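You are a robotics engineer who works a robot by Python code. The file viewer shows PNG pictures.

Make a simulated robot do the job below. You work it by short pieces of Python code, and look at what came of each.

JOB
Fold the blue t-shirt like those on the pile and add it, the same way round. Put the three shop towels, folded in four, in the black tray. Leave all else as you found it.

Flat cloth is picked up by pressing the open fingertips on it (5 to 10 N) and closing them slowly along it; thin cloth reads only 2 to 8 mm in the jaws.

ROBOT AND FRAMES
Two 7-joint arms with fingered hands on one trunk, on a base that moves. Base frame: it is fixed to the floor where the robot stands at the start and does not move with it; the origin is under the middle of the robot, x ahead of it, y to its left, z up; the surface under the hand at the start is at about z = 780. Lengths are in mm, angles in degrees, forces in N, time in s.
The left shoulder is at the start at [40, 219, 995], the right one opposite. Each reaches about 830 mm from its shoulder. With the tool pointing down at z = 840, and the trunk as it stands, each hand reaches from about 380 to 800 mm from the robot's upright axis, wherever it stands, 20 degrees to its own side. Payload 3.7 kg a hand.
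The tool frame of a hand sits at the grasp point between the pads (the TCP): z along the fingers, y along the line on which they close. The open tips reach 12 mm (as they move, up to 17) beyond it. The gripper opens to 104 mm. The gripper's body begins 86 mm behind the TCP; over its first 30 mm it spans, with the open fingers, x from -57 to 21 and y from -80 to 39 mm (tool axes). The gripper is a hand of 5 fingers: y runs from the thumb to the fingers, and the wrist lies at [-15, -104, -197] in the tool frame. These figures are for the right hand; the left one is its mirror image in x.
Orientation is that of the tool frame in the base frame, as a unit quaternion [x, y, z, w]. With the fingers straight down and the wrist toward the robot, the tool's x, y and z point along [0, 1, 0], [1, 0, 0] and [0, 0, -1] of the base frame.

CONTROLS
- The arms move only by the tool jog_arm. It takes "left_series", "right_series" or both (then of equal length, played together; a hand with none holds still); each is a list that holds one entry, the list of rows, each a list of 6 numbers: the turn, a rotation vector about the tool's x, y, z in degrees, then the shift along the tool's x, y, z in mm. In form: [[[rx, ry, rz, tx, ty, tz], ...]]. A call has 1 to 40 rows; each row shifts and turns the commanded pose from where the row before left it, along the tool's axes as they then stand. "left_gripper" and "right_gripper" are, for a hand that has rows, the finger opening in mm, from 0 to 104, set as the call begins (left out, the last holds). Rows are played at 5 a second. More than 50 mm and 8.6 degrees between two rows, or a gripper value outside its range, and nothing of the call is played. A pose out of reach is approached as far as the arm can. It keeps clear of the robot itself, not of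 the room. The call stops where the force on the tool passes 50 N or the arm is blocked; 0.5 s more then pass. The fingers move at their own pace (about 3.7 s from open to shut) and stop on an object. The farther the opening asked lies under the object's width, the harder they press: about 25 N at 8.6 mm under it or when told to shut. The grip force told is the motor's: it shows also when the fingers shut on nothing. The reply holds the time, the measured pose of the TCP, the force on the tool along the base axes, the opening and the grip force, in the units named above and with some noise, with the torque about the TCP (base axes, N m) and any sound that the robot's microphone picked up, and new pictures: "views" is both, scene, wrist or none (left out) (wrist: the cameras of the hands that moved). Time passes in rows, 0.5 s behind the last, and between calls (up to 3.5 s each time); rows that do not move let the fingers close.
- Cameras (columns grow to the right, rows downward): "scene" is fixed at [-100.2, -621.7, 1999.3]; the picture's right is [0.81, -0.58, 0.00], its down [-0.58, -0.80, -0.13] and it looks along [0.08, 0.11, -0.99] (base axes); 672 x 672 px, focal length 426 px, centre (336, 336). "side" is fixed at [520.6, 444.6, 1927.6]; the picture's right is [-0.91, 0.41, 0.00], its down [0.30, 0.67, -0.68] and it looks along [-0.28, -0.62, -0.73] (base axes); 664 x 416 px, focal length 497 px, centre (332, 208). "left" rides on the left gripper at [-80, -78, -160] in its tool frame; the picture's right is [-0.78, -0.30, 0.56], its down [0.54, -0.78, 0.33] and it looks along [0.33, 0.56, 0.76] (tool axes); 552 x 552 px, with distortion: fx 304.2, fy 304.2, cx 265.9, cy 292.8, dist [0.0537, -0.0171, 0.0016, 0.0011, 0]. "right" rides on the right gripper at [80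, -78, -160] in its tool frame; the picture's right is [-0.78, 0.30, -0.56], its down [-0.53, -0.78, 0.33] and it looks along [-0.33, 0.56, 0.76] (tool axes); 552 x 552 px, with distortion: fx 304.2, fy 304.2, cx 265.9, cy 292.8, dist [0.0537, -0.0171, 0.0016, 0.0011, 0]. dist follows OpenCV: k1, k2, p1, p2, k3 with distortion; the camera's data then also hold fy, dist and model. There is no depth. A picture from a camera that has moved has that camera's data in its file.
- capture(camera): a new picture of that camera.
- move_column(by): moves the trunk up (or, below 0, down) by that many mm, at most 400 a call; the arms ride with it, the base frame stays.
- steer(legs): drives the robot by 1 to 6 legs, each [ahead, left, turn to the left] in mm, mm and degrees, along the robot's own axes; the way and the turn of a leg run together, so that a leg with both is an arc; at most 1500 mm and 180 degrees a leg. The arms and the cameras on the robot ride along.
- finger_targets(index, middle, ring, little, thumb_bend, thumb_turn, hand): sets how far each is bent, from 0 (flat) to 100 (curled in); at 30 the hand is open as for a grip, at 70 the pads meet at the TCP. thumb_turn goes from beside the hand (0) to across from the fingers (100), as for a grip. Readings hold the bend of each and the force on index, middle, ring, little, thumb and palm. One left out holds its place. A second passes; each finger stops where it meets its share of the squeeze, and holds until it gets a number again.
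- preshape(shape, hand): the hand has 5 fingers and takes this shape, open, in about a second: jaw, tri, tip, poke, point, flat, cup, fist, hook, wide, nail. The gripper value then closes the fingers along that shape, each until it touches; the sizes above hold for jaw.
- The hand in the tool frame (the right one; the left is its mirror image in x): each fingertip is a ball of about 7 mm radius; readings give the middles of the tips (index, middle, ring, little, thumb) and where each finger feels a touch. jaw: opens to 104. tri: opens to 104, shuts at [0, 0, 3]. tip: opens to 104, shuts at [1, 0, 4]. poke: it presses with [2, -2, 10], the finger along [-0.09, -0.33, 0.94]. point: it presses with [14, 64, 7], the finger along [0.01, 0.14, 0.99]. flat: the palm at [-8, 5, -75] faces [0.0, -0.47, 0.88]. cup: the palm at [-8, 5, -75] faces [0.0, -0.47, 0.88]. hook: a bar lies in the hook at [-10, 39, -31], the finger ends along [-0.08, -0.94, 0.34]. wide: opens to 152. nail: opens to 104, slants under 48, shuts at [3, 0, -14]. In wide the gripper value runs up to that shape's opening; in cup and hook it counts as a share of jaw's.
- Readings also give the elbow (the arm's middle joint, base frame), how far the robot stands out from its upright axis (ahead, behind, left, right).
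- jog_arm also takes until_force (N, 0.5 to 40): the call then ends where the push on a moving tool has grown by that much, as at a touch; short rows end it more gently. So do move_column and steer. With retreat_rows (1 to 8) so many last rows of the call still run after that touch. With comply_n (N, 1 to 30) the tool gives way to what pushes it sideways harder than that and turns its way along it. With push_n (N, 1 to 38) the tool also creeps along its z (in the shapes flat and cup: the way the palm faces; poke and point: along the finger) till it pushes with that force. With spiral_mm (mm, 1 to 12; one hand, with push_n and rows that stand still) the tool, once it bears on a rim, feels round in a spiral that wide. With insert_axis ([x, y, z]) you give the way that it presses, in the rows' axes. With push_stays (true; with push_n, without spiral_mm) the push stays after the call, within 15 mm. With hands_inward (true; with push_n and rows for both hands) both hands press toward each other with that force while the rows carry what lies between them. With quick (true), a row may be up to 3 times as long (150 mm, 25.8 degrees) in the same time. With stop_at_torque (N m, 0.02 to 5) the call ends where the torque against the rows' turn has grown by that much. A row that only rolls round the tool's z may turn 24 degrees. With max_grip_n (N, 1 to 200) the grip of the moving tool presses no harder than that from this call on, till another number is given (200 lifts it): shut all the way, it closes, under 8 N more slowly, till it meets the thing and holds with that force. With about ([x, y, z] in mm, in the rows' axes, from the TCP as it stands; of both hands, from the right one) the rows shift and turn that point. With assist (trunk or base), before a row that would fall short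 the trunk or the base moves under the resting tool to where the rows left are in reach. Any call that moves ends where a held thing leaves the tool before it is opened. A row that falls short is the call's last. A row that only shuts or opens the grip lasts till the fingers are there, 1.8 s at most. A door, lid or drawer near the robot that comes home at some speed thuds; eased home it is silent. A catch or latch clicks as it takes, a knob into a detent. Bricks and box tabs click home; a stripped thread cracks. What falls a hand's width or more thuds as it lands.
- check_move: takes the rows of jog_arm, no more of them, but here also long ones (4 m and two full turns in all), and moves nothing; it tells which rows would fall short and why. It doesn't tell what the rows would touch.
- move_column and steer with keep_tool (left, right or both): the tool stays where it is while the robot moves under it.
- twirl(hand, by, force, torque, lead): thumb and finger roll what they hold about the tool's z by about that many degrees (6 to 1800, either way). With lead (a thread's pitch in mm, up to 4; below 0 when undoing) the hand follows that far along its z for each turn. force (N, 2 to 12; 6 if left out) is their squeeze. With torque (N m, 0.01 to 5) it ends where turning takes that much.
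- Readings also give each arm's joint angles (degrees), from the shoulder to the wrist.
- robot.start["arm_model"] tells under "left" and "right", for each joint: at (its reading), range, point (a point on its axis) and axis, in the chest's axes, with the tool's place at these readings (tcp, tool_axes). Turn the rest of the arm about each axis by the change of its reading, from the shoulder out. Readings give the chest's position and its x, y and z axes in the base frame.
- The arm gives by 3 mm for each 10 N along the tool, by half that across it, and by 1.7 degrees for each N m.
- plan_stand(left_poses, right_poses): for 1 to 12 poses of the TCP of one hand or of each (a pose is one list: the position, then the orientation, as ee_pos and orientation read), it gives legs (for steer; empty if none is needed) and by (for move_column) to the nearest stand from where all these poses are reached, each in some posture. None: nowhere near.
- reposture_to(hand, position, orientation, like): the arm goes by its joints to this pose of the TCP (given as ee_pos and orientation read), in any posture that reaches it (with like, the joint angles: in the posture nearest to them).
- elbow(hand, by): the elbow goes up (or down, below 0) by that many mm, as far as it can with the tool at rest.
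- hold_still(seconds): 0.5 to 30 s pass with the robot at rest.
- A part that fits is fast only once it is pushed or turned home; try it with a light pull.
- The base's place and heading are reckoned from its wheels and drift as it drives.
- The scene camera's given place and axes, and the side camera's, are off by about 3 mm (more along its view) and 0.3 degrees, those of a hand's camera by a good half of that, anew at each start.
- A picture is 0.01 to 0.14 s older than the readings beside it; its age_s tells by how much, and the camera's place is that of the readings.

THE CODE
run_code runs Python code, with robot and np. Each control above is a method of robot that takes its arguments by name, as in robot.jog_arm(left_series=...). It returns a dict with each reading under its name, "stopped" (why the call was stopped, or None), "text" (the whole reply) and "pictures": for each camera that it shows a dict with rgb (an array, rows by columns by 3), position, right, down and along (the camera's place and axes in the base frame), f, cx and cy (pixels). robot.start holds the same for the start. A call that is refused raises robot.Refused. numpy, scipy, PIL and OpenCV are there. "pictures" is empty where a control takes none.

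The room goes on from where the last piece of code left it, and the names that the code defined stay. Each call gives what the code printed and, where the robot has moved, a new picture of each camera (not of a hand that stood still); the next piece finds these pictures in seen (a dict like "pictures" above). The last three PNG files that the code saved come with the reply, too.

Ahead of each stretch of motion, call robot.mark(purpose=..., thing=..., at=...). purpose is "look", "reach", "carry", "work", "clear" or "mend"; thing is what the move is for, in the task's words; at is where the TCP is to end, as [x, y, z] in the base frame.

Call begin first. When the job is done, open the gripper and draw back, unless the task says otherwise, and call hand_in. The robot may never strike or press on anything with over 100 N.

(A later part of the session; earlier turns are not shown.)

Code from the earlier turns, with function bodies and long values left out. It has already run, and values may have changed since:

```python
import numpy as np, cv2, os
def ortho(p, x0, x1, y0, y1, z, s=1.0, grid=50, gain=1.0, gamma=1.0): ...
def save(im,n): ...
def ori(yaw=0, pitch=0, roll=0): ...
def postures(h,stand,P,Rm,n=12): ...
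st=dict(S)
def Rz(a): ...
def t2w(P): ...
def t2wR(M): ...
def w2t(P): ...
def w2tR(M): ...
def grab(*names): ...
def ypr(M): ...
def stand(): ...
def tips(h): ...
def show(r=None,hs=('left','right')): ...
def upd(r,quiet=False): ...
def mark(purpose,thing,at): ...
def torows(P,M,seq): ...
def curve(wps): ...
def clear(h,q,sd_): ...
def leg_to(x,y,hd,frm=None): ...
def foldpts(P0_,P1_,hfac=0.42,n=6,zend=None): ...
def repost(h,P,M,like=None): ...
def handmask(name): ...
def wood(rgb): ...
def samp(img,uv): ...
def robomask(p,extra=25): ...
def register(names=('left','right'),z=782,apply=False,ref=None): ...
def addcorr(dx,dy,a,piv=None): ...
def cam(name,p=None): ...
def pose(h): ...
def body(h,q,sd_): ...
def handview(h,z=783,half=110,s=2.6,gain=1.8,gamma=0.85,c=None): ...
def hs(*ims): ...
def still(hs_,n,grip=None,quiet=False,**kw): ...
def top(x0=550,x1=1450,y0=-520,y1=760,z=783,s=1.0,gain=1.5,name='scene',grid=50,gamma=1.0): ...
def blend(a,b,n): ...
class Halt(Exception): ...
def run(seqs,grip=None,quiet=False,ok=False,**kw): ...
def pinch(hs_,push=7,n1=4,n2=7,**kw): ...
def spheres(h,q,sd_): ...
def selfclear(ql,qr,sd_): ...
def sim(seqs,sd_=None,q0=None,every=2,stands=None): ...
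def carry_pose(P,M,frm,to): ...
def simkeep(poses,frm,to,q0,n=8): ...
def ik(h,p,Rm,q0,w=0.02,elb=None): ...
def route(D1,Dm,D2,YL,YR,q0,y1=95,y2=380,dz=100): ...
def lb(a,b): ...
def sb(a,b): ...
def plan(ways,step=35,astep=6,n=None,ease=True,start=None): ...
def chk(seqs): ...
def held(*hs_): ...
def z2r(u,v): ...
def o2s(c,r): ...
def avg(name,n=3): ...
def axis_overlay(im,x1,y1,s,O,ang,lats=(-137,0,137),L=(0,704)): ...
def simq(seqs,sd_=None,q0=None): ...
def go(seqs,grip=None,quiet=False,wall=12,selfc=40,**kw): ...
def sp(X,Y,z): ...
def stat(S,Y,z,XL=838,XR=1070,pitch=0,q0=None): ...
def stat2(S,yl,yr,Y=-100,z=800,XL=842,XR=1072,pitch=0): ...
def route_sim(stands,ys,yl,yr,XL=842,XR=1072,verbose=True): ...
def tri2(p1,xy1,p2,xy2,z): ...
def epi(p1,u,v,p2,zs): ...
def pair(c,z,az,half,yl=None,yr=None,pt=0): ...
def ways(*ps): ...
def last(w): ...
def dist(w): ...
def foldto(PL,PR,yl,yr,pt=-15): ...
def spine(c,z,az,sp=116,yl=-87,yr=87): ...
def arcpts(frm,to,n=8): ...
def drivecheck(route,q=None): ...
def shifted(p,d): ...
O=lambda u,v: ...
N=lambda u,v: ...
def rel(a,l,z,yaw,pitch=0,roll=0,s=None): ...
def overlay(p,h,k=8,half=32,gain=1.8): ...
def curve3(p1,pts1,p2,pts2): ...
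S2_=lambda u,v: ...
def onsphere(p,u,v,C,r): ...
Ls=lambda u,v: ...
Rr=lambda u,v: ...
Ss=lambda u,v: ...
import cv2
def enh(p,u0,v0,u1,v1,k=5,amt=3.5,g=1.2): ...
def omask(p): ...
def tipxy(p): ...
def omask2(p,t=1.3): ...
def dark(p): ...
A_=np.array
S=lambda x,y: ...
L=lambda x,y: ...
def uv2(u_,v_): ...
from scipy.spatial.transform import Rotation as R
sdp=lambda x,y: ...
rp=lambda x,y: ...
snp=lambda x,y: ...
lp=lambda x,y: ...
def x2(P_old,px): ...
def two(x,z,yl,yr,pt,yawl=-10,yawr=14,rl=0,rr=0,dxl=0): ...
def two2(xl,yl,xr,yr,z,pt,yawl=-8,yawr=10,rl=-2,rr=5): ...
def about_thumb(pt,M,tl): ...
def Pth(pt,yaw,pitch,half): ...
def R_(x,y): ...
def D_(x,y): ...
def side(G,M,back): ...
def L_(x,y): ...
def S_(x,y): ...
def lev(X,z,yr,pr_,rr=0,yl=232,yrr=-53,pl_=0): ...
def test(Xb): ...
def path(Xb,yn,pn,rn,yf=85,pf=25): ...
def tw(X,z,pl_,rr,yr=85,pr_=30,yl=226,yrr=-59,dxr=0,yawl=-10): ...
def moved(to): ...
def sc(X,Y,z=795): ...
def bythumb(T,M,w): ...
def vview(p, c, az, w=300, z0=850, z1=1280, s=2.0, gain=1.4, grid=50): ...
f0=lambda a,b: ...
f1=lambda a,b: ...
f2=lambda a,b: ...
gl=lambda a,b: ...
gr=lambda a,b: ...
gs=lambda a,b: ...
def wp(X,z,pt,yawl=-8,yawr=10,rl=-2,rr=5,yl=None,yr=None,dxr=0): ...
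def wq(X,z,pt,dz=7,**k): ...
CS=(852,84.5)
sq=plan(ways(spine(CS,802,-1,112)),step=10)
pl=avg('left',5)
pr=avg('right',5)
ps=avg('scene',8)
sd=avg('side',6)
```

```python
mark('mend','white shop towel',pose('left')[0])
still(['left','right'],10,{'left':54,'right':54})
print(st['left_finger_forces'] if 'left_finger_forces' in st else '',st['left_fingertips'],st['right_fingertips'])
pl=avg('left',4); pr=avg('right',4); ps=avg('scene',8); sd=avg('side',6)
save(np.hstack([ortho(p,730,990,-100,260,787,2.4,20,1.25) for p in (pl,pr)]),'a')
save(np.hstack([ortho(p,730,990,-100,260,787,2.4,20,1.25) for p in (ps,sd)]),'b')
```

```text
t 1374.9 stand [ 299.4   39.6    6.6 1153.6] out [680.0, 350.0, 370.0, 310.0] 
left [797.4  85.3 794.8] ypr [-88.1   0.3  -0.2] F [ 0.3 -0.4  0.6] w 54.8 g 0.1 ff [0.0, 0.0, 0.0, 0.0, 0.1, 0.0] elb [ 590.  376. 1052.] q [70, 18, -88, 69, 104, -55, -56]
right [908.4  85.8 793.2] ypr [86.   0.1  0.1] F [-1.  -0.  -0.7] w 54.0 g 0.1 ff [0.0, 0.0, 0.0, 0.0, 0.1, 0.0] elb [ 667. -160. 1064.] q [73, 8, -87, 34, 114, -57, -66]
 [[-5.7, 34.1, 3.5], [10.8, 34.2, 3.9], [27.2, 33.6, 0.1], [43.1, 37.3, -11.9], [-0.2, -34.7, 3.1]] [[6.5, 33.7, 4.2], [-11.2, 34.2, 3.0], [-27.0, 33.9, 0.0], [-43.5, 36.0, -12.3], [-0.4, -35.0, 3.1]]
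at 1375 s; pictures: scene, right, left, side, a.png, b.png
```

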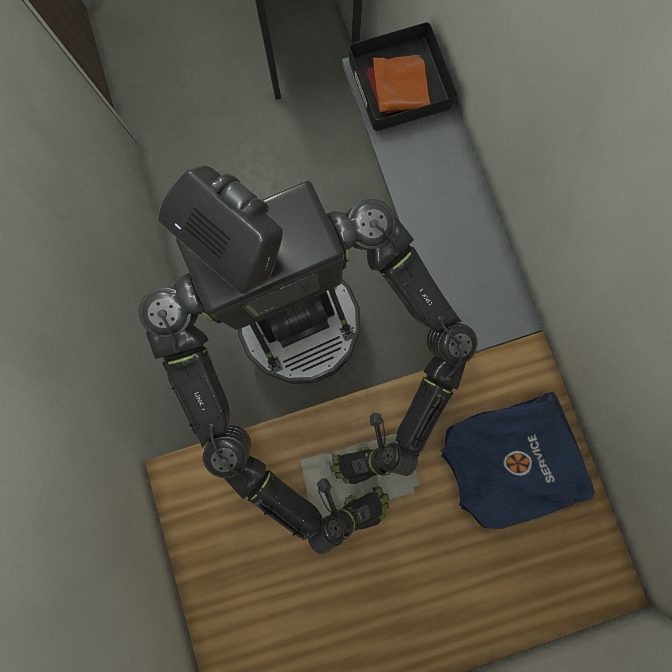

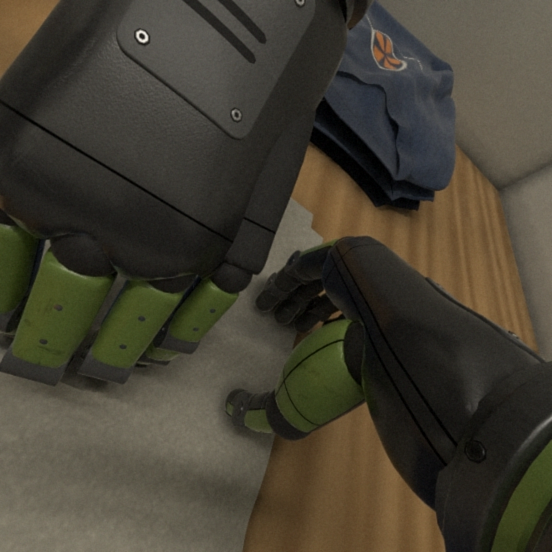

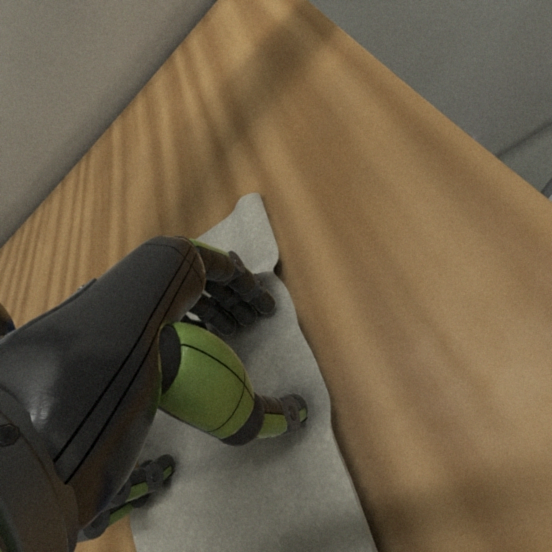

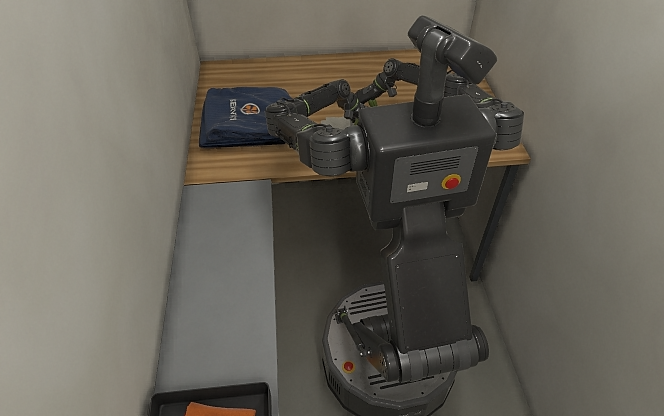

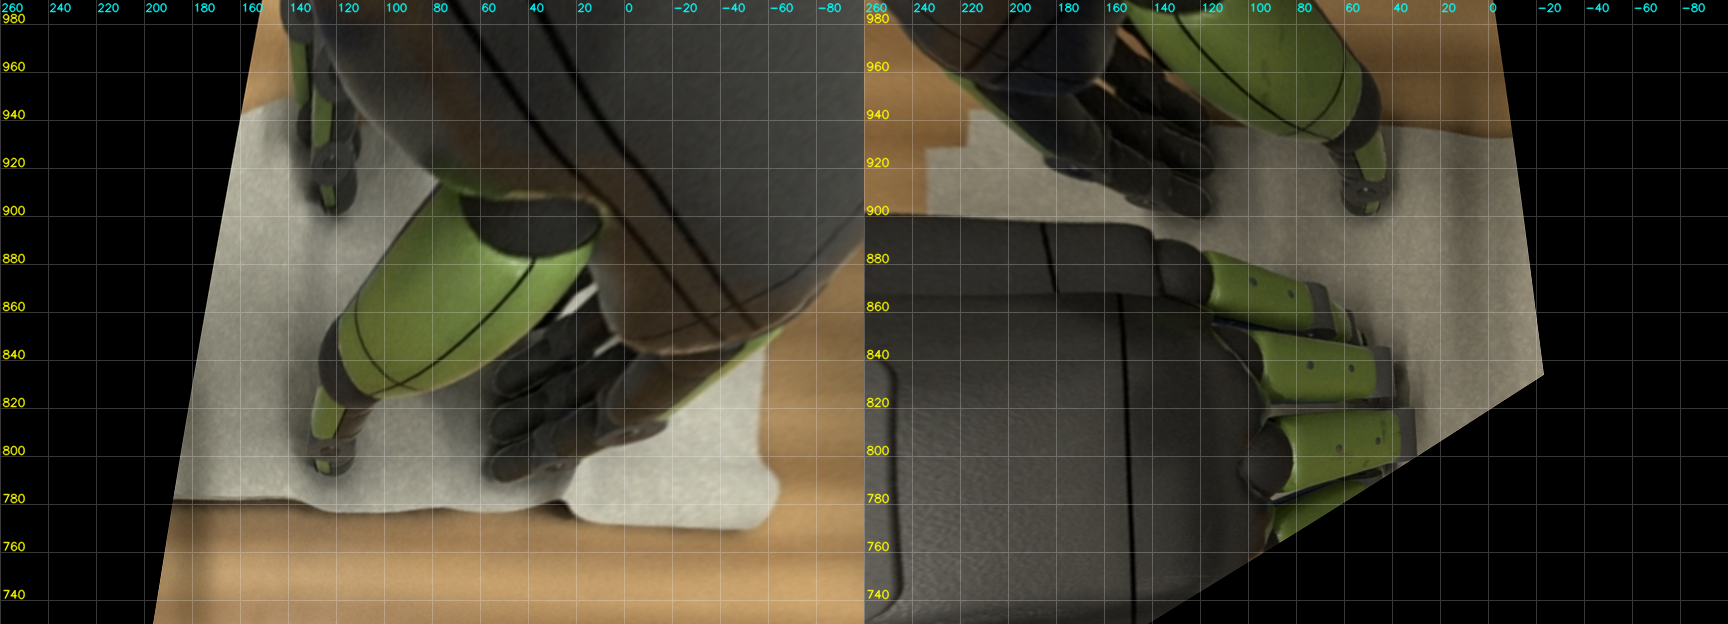

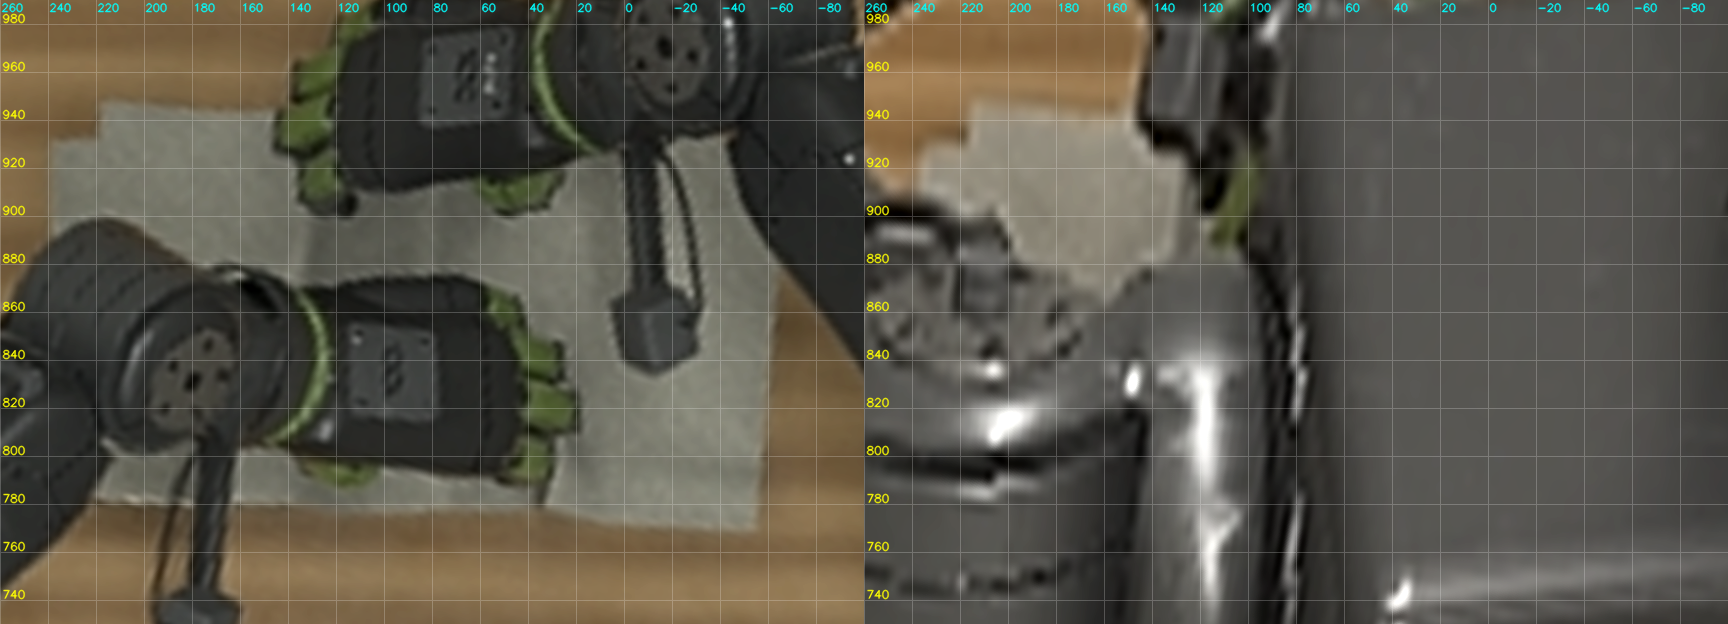

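```python
save(np.hstack([enh(pl,80,420,212,552,6),enh(pl,200,180,332,312,6)]),'a')
save(np.hstack([enh(pr,240,180,340,280,8),enh(sd,315,85,375,145,13)[:780,:780] if 0 else cv2.resize(enh(sd,315,85,375,145,13),(800,800))]),'b')
```

```text
at 1375 s; pictures: a.png, b.png
```

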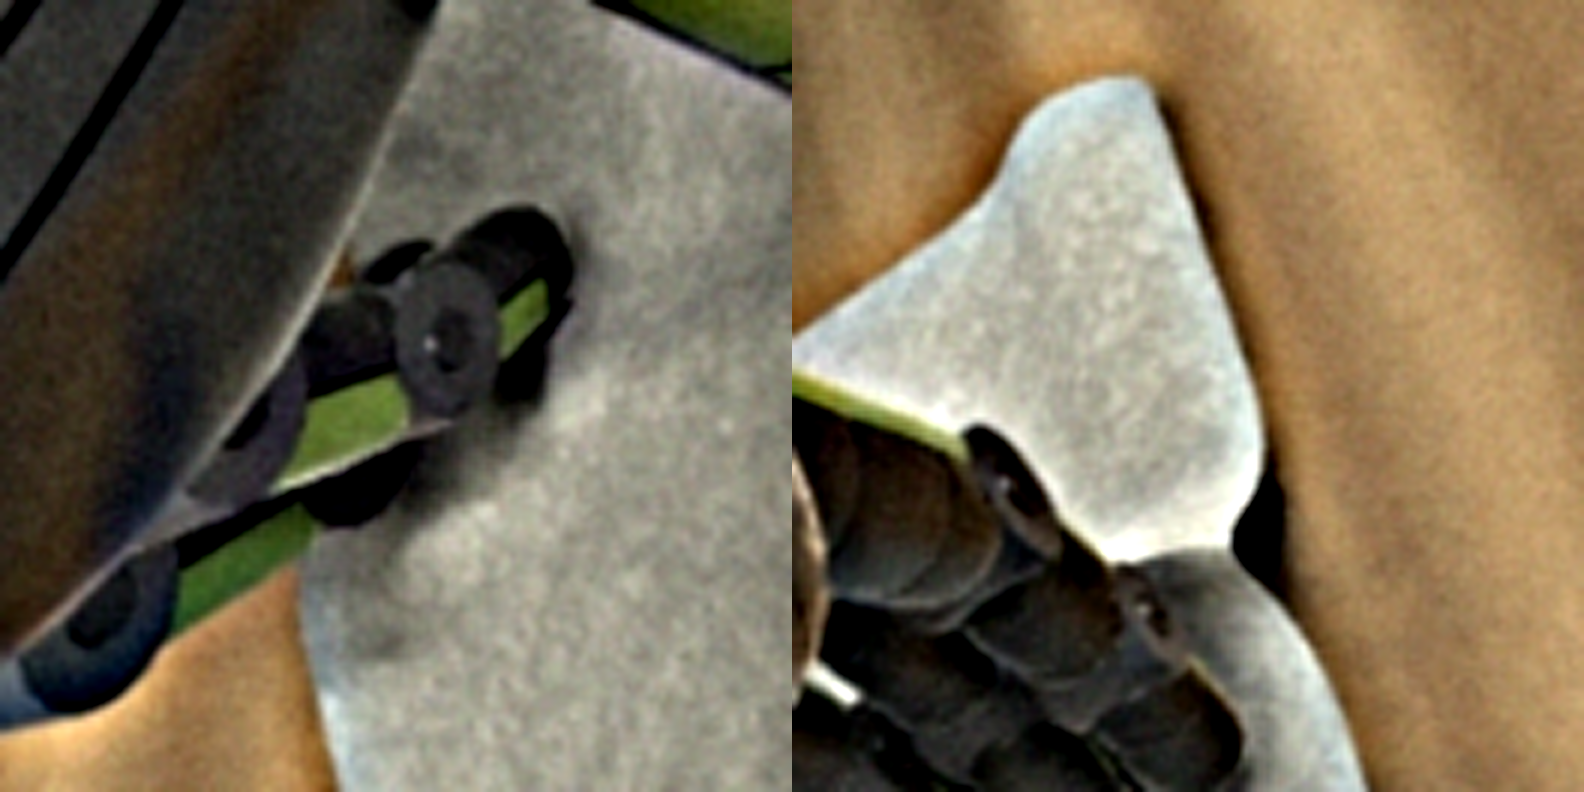

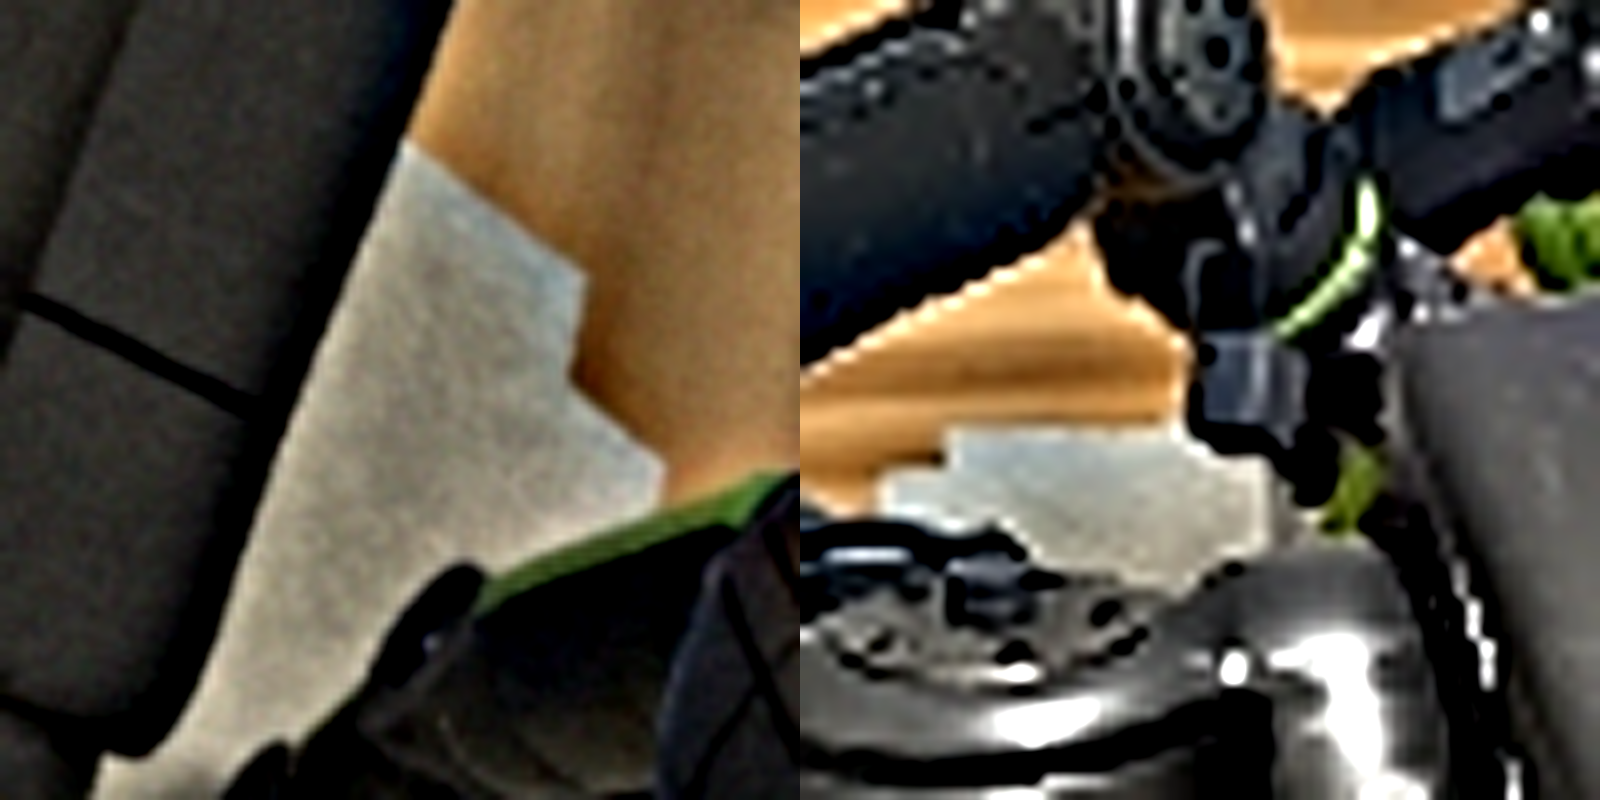

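```python
W={'left':[(pose('left')[0]+[0,0,20],ori(-88)),(A_([790,100,875.]),ori(-80))],'right':[(pose('right')[0]+[0,0,20],ori(86)),(A_([925,80,875.]),ori(84))]}
sq=plan(W,step=16)
go(sq,selfc=12)
pl=avg('left',4); pr=avg('right',4); ps=avg('scene',8); sd=avg('side',6)
save(np.hstack([ortho(p,730,990,-100,260,787,2.4,20,1.25) for p in (pl,pr)]),'a')
save(np.hstack([ortho(p,730,990,-100,260,787,2.4,20,1.25) for p in (ps,sd)]),'b')
```

```text
sim left 8 rows (75, 'palm-table', 0) ikerr 0.0 q [79, 26, -88, 82, 101, -55, -37] elb [ 587.  415. 1096.]
sim right 8 rows (73, 'palm-table', 0) ikerr 0.0 q [81, 10, -87, 38, 115, -62, -60] elb [ 678. -171. 1107.]
   self (23, 'Lpalm-Rpalm', 0)
t 1377.4 stand [ 299.4   39.6    6.6 1153.3] out [690.0, 350.0, 410.0, 330.0] 
left [788.8  99.9 870.4] ypr [-80.   -0.1   0.1] F [ 0.6 -0.8  0.3] w 54.8 g 0.1 ff [0.0, 0.0, 0.0, 0.0, 0.0, 0.0] elb [ 583.  416. 1096.] q [78, 26, -88, 83, 101, -54, -37]
right [924.2  78.1 870.2] ypr [84.  -0.1 -0.1] F [-0.7 -0.2 -0.6] w 54.0 g 0.1 ff [0.0, 0.0, 0.0, 0.0, 0.0, 0.1] elb [ 676. -177. 1102.] q [80, 11, -85, 40, 112, -62, -58]
at 1377 s; pictures: scene, right, left, side, a.png, b.png
```

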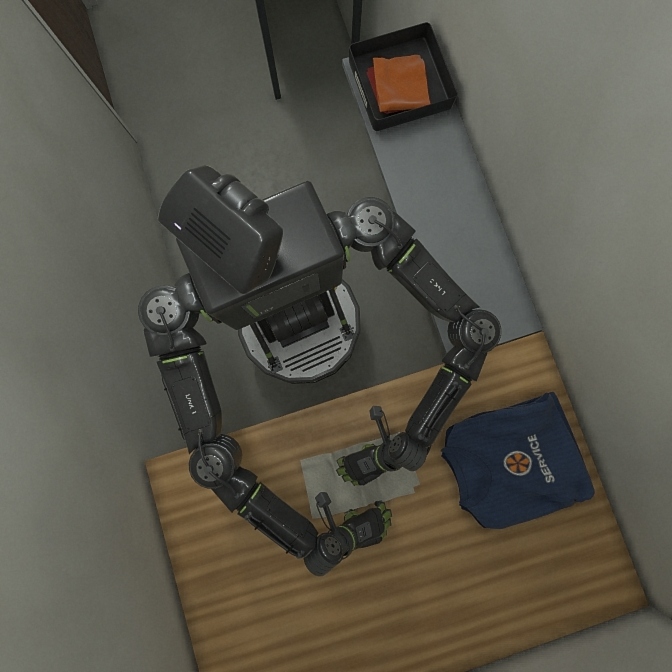

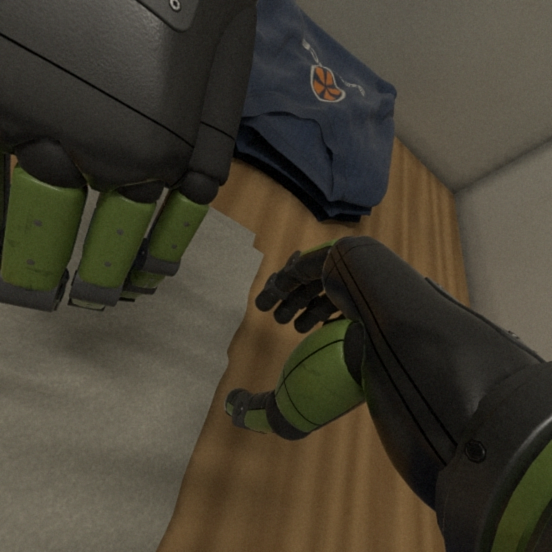

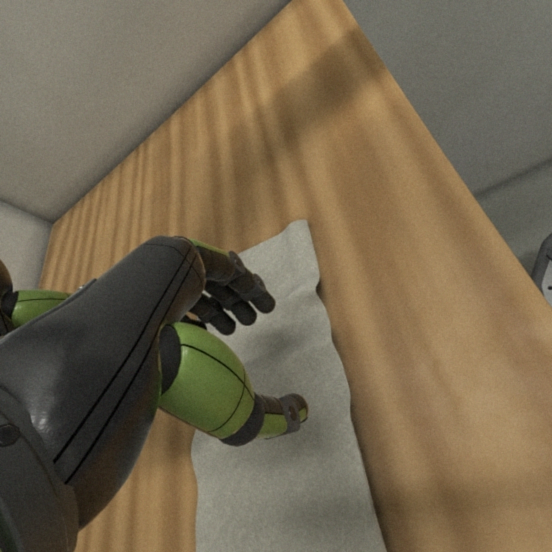

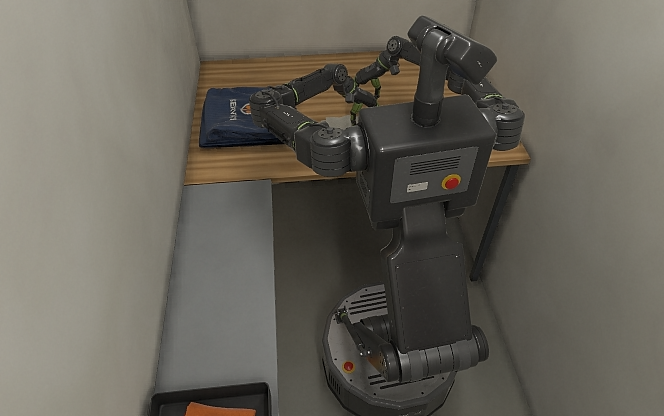

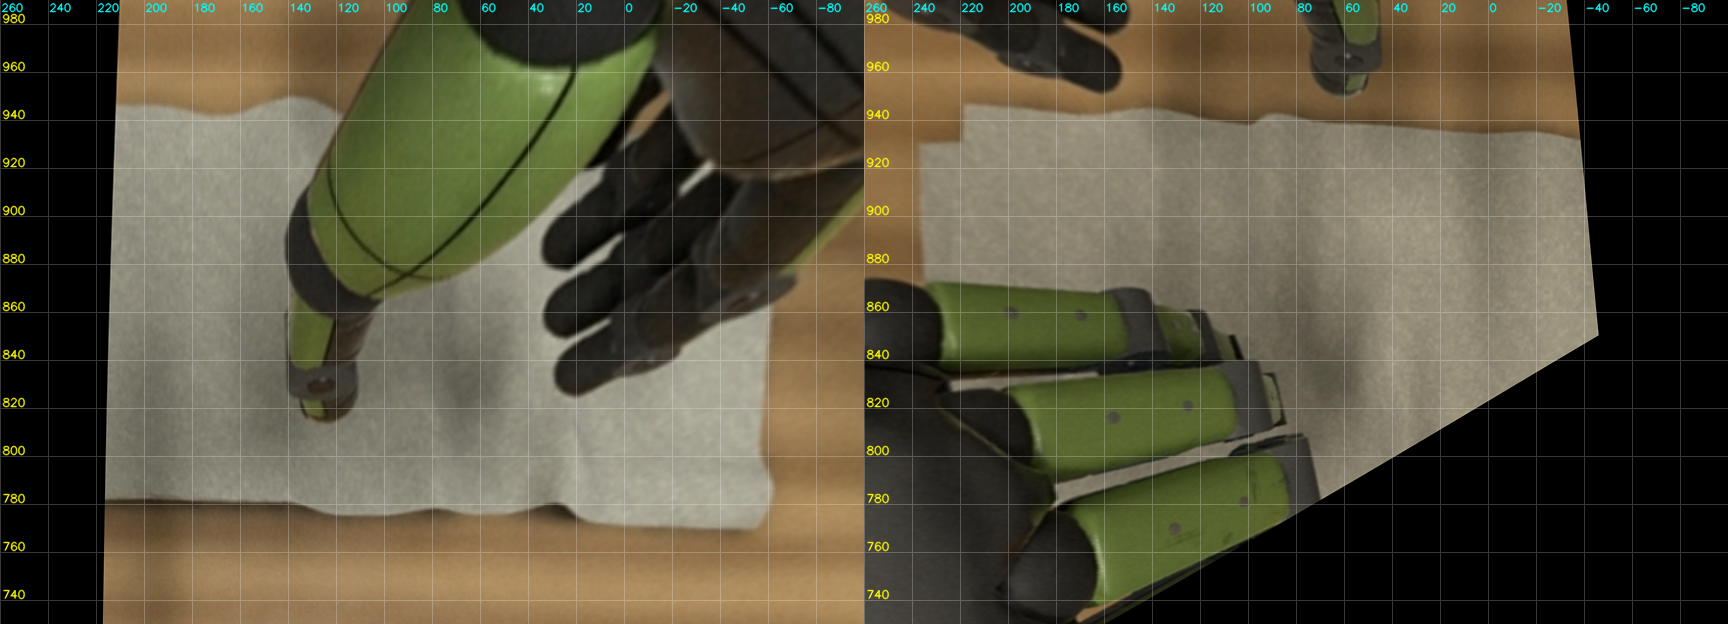

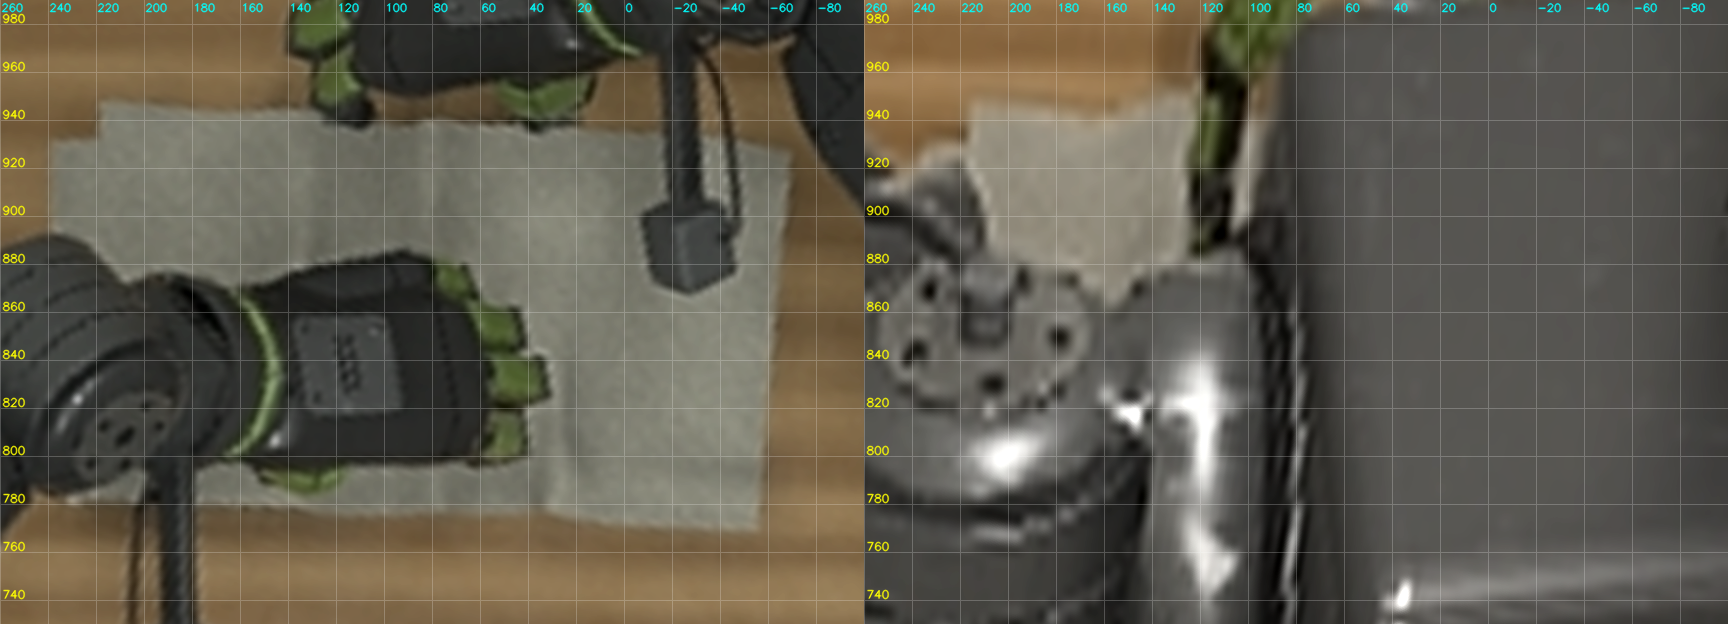

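```python
W={'left':[(A_([796,87,830.]),ori(-88,2)),(A_([797,87,801.]),ori(-88,2))],'right':[(A_([905,85,830.]),ori(87,2.5)),(A_([903,85,801.]),ori(87,2.5))]}
sq=plan(W,step=14)
mark('reach','white shop towel',[797,87,795])
go(sq,selfc=12,grip={'left':50,'right':50})
print([k for k in st if 'torque' in k])
def tq(h): return np.array(st[h+'_wrist_torque'],float) if h+'_wrist_torque' in st else None
T0={h:tq(h) for h in ('left','right')}; F0={h:np.array(st[h+'_wrist_force'],float) for h in T0}
print(T0,F0)
still(['left','right'],6,push_n=8)
print({h:(tq(h)-T0[h]).round(3) for h in T0},{h:(np.array(st[h+'_wrist_force'])-F0[h]).round(1) for h in T0})
print(st['left_fingertips'],st['right_fingertips'])
```

```text
sim left 8 rows (75, 'palm-table', 7) ikerr 0.0 q [70, 19, -86, 69, 105, -55, -57] elb [ 589.  382. 1049.]
sim right 8 rows (74, 'palm-table', 7) ikerr 0.0 q [72, 10, -84, 38, 114, -57, -67] elb [ 667. -174. 1060.]
   self (20, 'Lpalm-Rpalm', 6)
t 1379.3 stand [ 299.4   39.6    6.6 1153.6] out [670.0, 350.0, 380.0, 330.0] 
left [796.8  86.9 800.6] ypr [-87.8   2.1  -0.2] F [ 0.2 -0.   0.8] w 49.6 g 0.2 ff [0.0, 0.0, 0.0, 0.1, 0.1, 0.0] elb [ 586.  382. 1048.] q [69, 20, -85, 70, 104, -55, -56]
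right [903.8  85.  800.6] ypr [86.7  2.1 -0.1] F [-1.2 -0.2 -0.9] w 50.0 g 0.0 ff [0.1, 0.1, 0.0, 0.0, 0.1, 0.0] elb [ 666. -177. 1063.] q [73, 11, -86, 39, 114, -56, -66]
['left_ft_torque', 'right_ft_torque']
{'left': None, 'right': None} {'left': array([-0.1, -0.2,  0.8]), 'right': array([ 0.2,  1.2, -0.9])}
t 1381.0 stand [ 299.4   39.6    6.6 1153.8] out [670.0, 350.0, 370.0, 320.0] 
left [797.1  84.8 794.1] ypr [-87.6   1.7  -0.1] F [-0.8  0.3 10.3] w 50.3 g 0.0 ff [0.1, 0.0, 0.0, 0.1, 0.1, 0.0] elb [ 586.  377. 1044.] q [69, 19, -85, 68, 104, -55, -57]
right [903.4  85.8 792.7] ypr [86.7  1.8 -0.3] F [-0.7 -1.2  9.3] w 50.7 g 0.1 ff [0.0, 0.0, 0.0, 0.1, 0.0, 0.0] elb [ 665. -168. 1058.] q [72, 9, -85, 36, 114, -56, -68]
Traceback (most recent call last):
  File "code486", line 10, in <module>
    print({h:(tq(h)-T0[h]).round(3) for h in T0},{h:(np.array(st[h+'_wrist_force'])-F0[h]).round(1) for h in T0})
              ~~~~~^~~~~~
TypeError: unsupported operand type(s) for -: 'NoneType' and 'NoneType'
at 1381 s; pictures: scene, right, left, side
```

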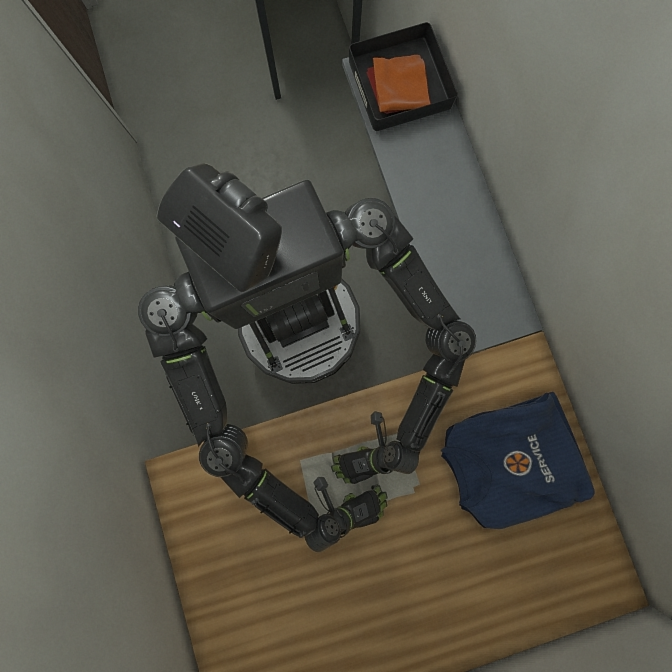

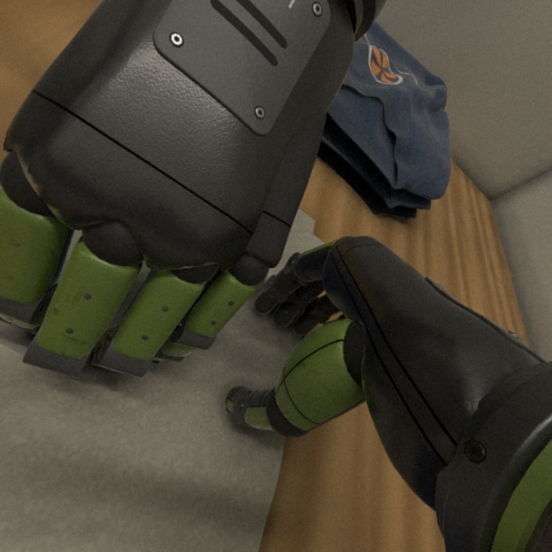

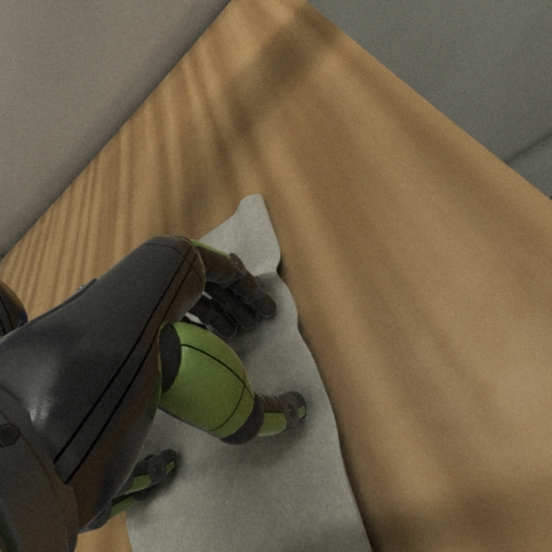

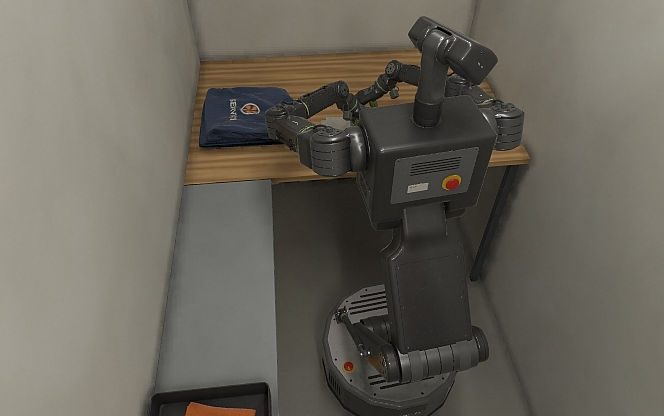

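```python
for h in ('left','right'):
    T=np.array(st[h+'_ft_torque'],float); F=np.array(st[h+'_wrist_force'],float)
    Mb=R.from_quat(st[h+'_orientation']).as_matrix() if h+'_orientation' in st else None
    print(h,T,F,None if Mb is None else ((Mb.T@T).round(3),(Mb.T@F).round(2)))
print(st['left_fingertips'],st['right_fingertips'])
print([k for k in st])
```

```text
left [-0.08 -0.48  0.02] [ 0.5  0.7 10.3] (array([ 0.486, -0.026, -0.021]), array([ -0.8 ,  -0.03, -10.3 ]))
right [-0.03  0.32 -0.06] [-0.9  1.   9.3] (array([ 0.295, -0.13 ,  0.055]), array([ 0.62, -0.88, -9.33]))
[[-5.8, 32.0, 5.0], [11.0, 32.3, 4.7], [26.4, 32.4, 0.7], [42.4, 35.4, -11.4], [0.6, -34.2, 3.5]] [[6.3, 31.6, 4.0], [-10.9, 31.7, 4.2], [-26.4, 32.6, 0.3], [-42.5, 34.0, -11.5], [0.0, -34.3, 2.0]]
['stopped', 'text', 'time', 'left_ee_pos', 'left_orientation', 'left_wrist_force', 'left_ft_torque', 'left_grip_width', 'left_grip_force', 'left_shape', 'left_bend', 'left_finger forces', 'left_fingertips', 'left_joint angles', 'left_elbow', 'right_ee_pos', 'right_orientation', 'right_wrist_force', 'right_ft_torque', 'right_grip_width', 'right_grip_force', 'right_shape', 'right_bend', 'right_finger forces', 'right_fingertips', 'right_joint angles', 'right_elbow', 'trunk travel left (down, up)', 'robot x, y, heading', 'stands out', 'chest position', 'chest axes', 'pictures', 'arm_model', 'taken', "left joints allow a turn about the tool's z of", "right joints allow a turn about the tool's z of", 'left_mean force', 'right_mean force', 'stopped in row 4 (right hand)', 'left_touch', 'right_touch', 'left hand out of reach, approached as far as the arm can', 'stopped in row 7 (left hand)', 'left_still pressing with', 'stopped in row 2 (left hand)', 'stopped in row 7 (right hand)', 'stopped in row 8 (left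 hand)', 'stopped in row 5 (left hand)']
at 1381 s; pictures: none, as the robot has not moved
```

```python
def bal():
    for h in ('left','right'):
        Mb=R.from_quat(st[h+'_orientation']).as_matrix(); print(h,(Mb.T@np.array(st[h+'_ft_torque'],float)).round(3),(Mb.T@np.array(st[h+'_wrist_force'],float)).round(1),st[h+'_fingertips'][0],st[h+'_fingertips'][4])
# sign check: which tool-x turn lowers the pitch
Mt=ori(0,2)@R.from_rotvec(np.radians([1,0,0])).as_matrix(); print(ypr(Mt))
sg=1 if ypr(Mt)[1]<2 else -1
rows=[[sg*0.45,0,0,0,0,0]]*2+[[0.]*6]*2
upd(robot.jog_arm(left_series=[rows],right_series=[rows],push_n=8)); bal()
```

```text
[-0.  1.  0.]
t 1382.3 stand [ 299.4   39.6    6.6 1153.7] out [670.0, 350.0, 370.0, 320.0] 
left [797.1  85.2 793.1] ypr [-87.9   1.1  -0. ] F [-0.4  0.7  6.3] w 50.0 g 0.1 ff [0.0, 0.1, 0.0, 0.0, 0.0, 0.0] elb [ 588.  376. 1045.] q [69, 18, -86, 68, 104, -55, -57]
right [903.7  85.  791.8] ypr [86.7  1.3 -0.4] F [-0.7 -1.4  5.9] w 50.3 g 0.1 ff [0.0, 0.0, 0.0, 0.0, 0.0, 0.1] elb [ 665. -169. 1059.] q [72, 9, -86, 37, 114, -56, -67]
left [ 0.077 -0.069  0.009] [-0.4 -0.6 -6.3] [-5.8, 32.0, 5.0] [0.2, -33.2, 2.7]
right [ 0.14  -0.121  0.056] [ 0.7 -1.3 -5.9] [6.3, 31.6, 4.0] [-0.2, -33.1, 1.8]
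at 1382 s; pictures: scene, side
```

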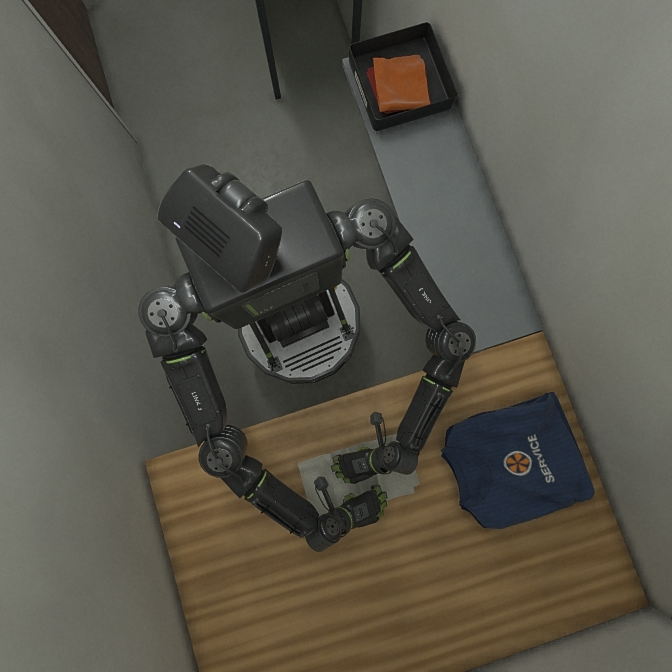

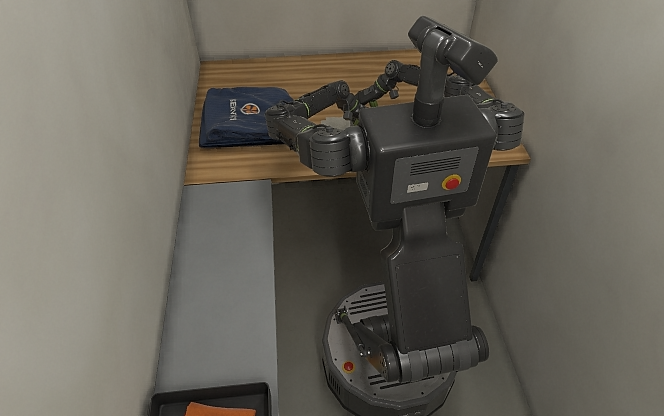

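```python
rr_=[[sg*0.3,0,0,0,0,0]]*2+[[0.]*6]*2
upd(robot.jog_arm(left_series=[[[0.]*6]*4],right_series=[rr_],push_n=8),True); bal()
still(['left','right'],5,{'left':24,'right':24},push_n=8); bal()
pl=avg('left',4); pr=avg('right',4); ps=avg('scene',8); sd=avg('side',6)
save(np.hstack([ortho(p,730,990,-100,260,787,2.4,20,1.25) for p in (pl,pr)]),'a')
save(np.hstack([ortho(p,730,990,-100,260,787,2.4,20,1.25) for p in (ps,sd)]),'b')
```

```text
left [ 0.163 -0.007  0.01 ] [-0.5  0.1 -6.6] [-5.8, 32.0, 5.0] [0.1, -32.0, 3.3]
right [ 0.152 -0.146  0.057] [ 0.8 -1.3 -8.4] [6.3, 31.6, 4.0] [0.8, -33.1, 3.9]
t 1385.5 stand [ 299.4   39.6    6.6 1153.8] out [670.0, 350.0, 370.0, 310.0] 
left [797.3  84.4 792.3] ypr [-87.9   1.4   0.1] F [ 0.9 -0.8  9.3] w 16.3 g 1.2 ff [0.0, 0.0, 0.0, 0.1, 0.1, 0.0] elb [ 587.  375. 1043.] q [69, 18, -85, 68, 104, -55, -57]
right [903.6  87.4 790.6] ypr [86.7  1.4 -0.2] F [-1.5  0.5  8.9] w 15.5 g 0.8 ff [0.0, 0.0, 0.1, 0.0, 0.0, 0.1] elb [ 665. -164. 1058.] q [72, 8, -85, 35, 114, -57, -68]
left [-0.045 -0.062  0.018] [ 0.8  1.1 -9.3] [-5.4, 11.2, 3.2] [0.1, -11.7, 1.5]
right [-0.085 -0.132  0.087] [ 1.5  0.7 -8.9] [6.0, 10.1, 3.2] [1.1, -9.9, 1.2]
at 1386 s; pictures: scene, right, left, side, a.png, b.png
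```

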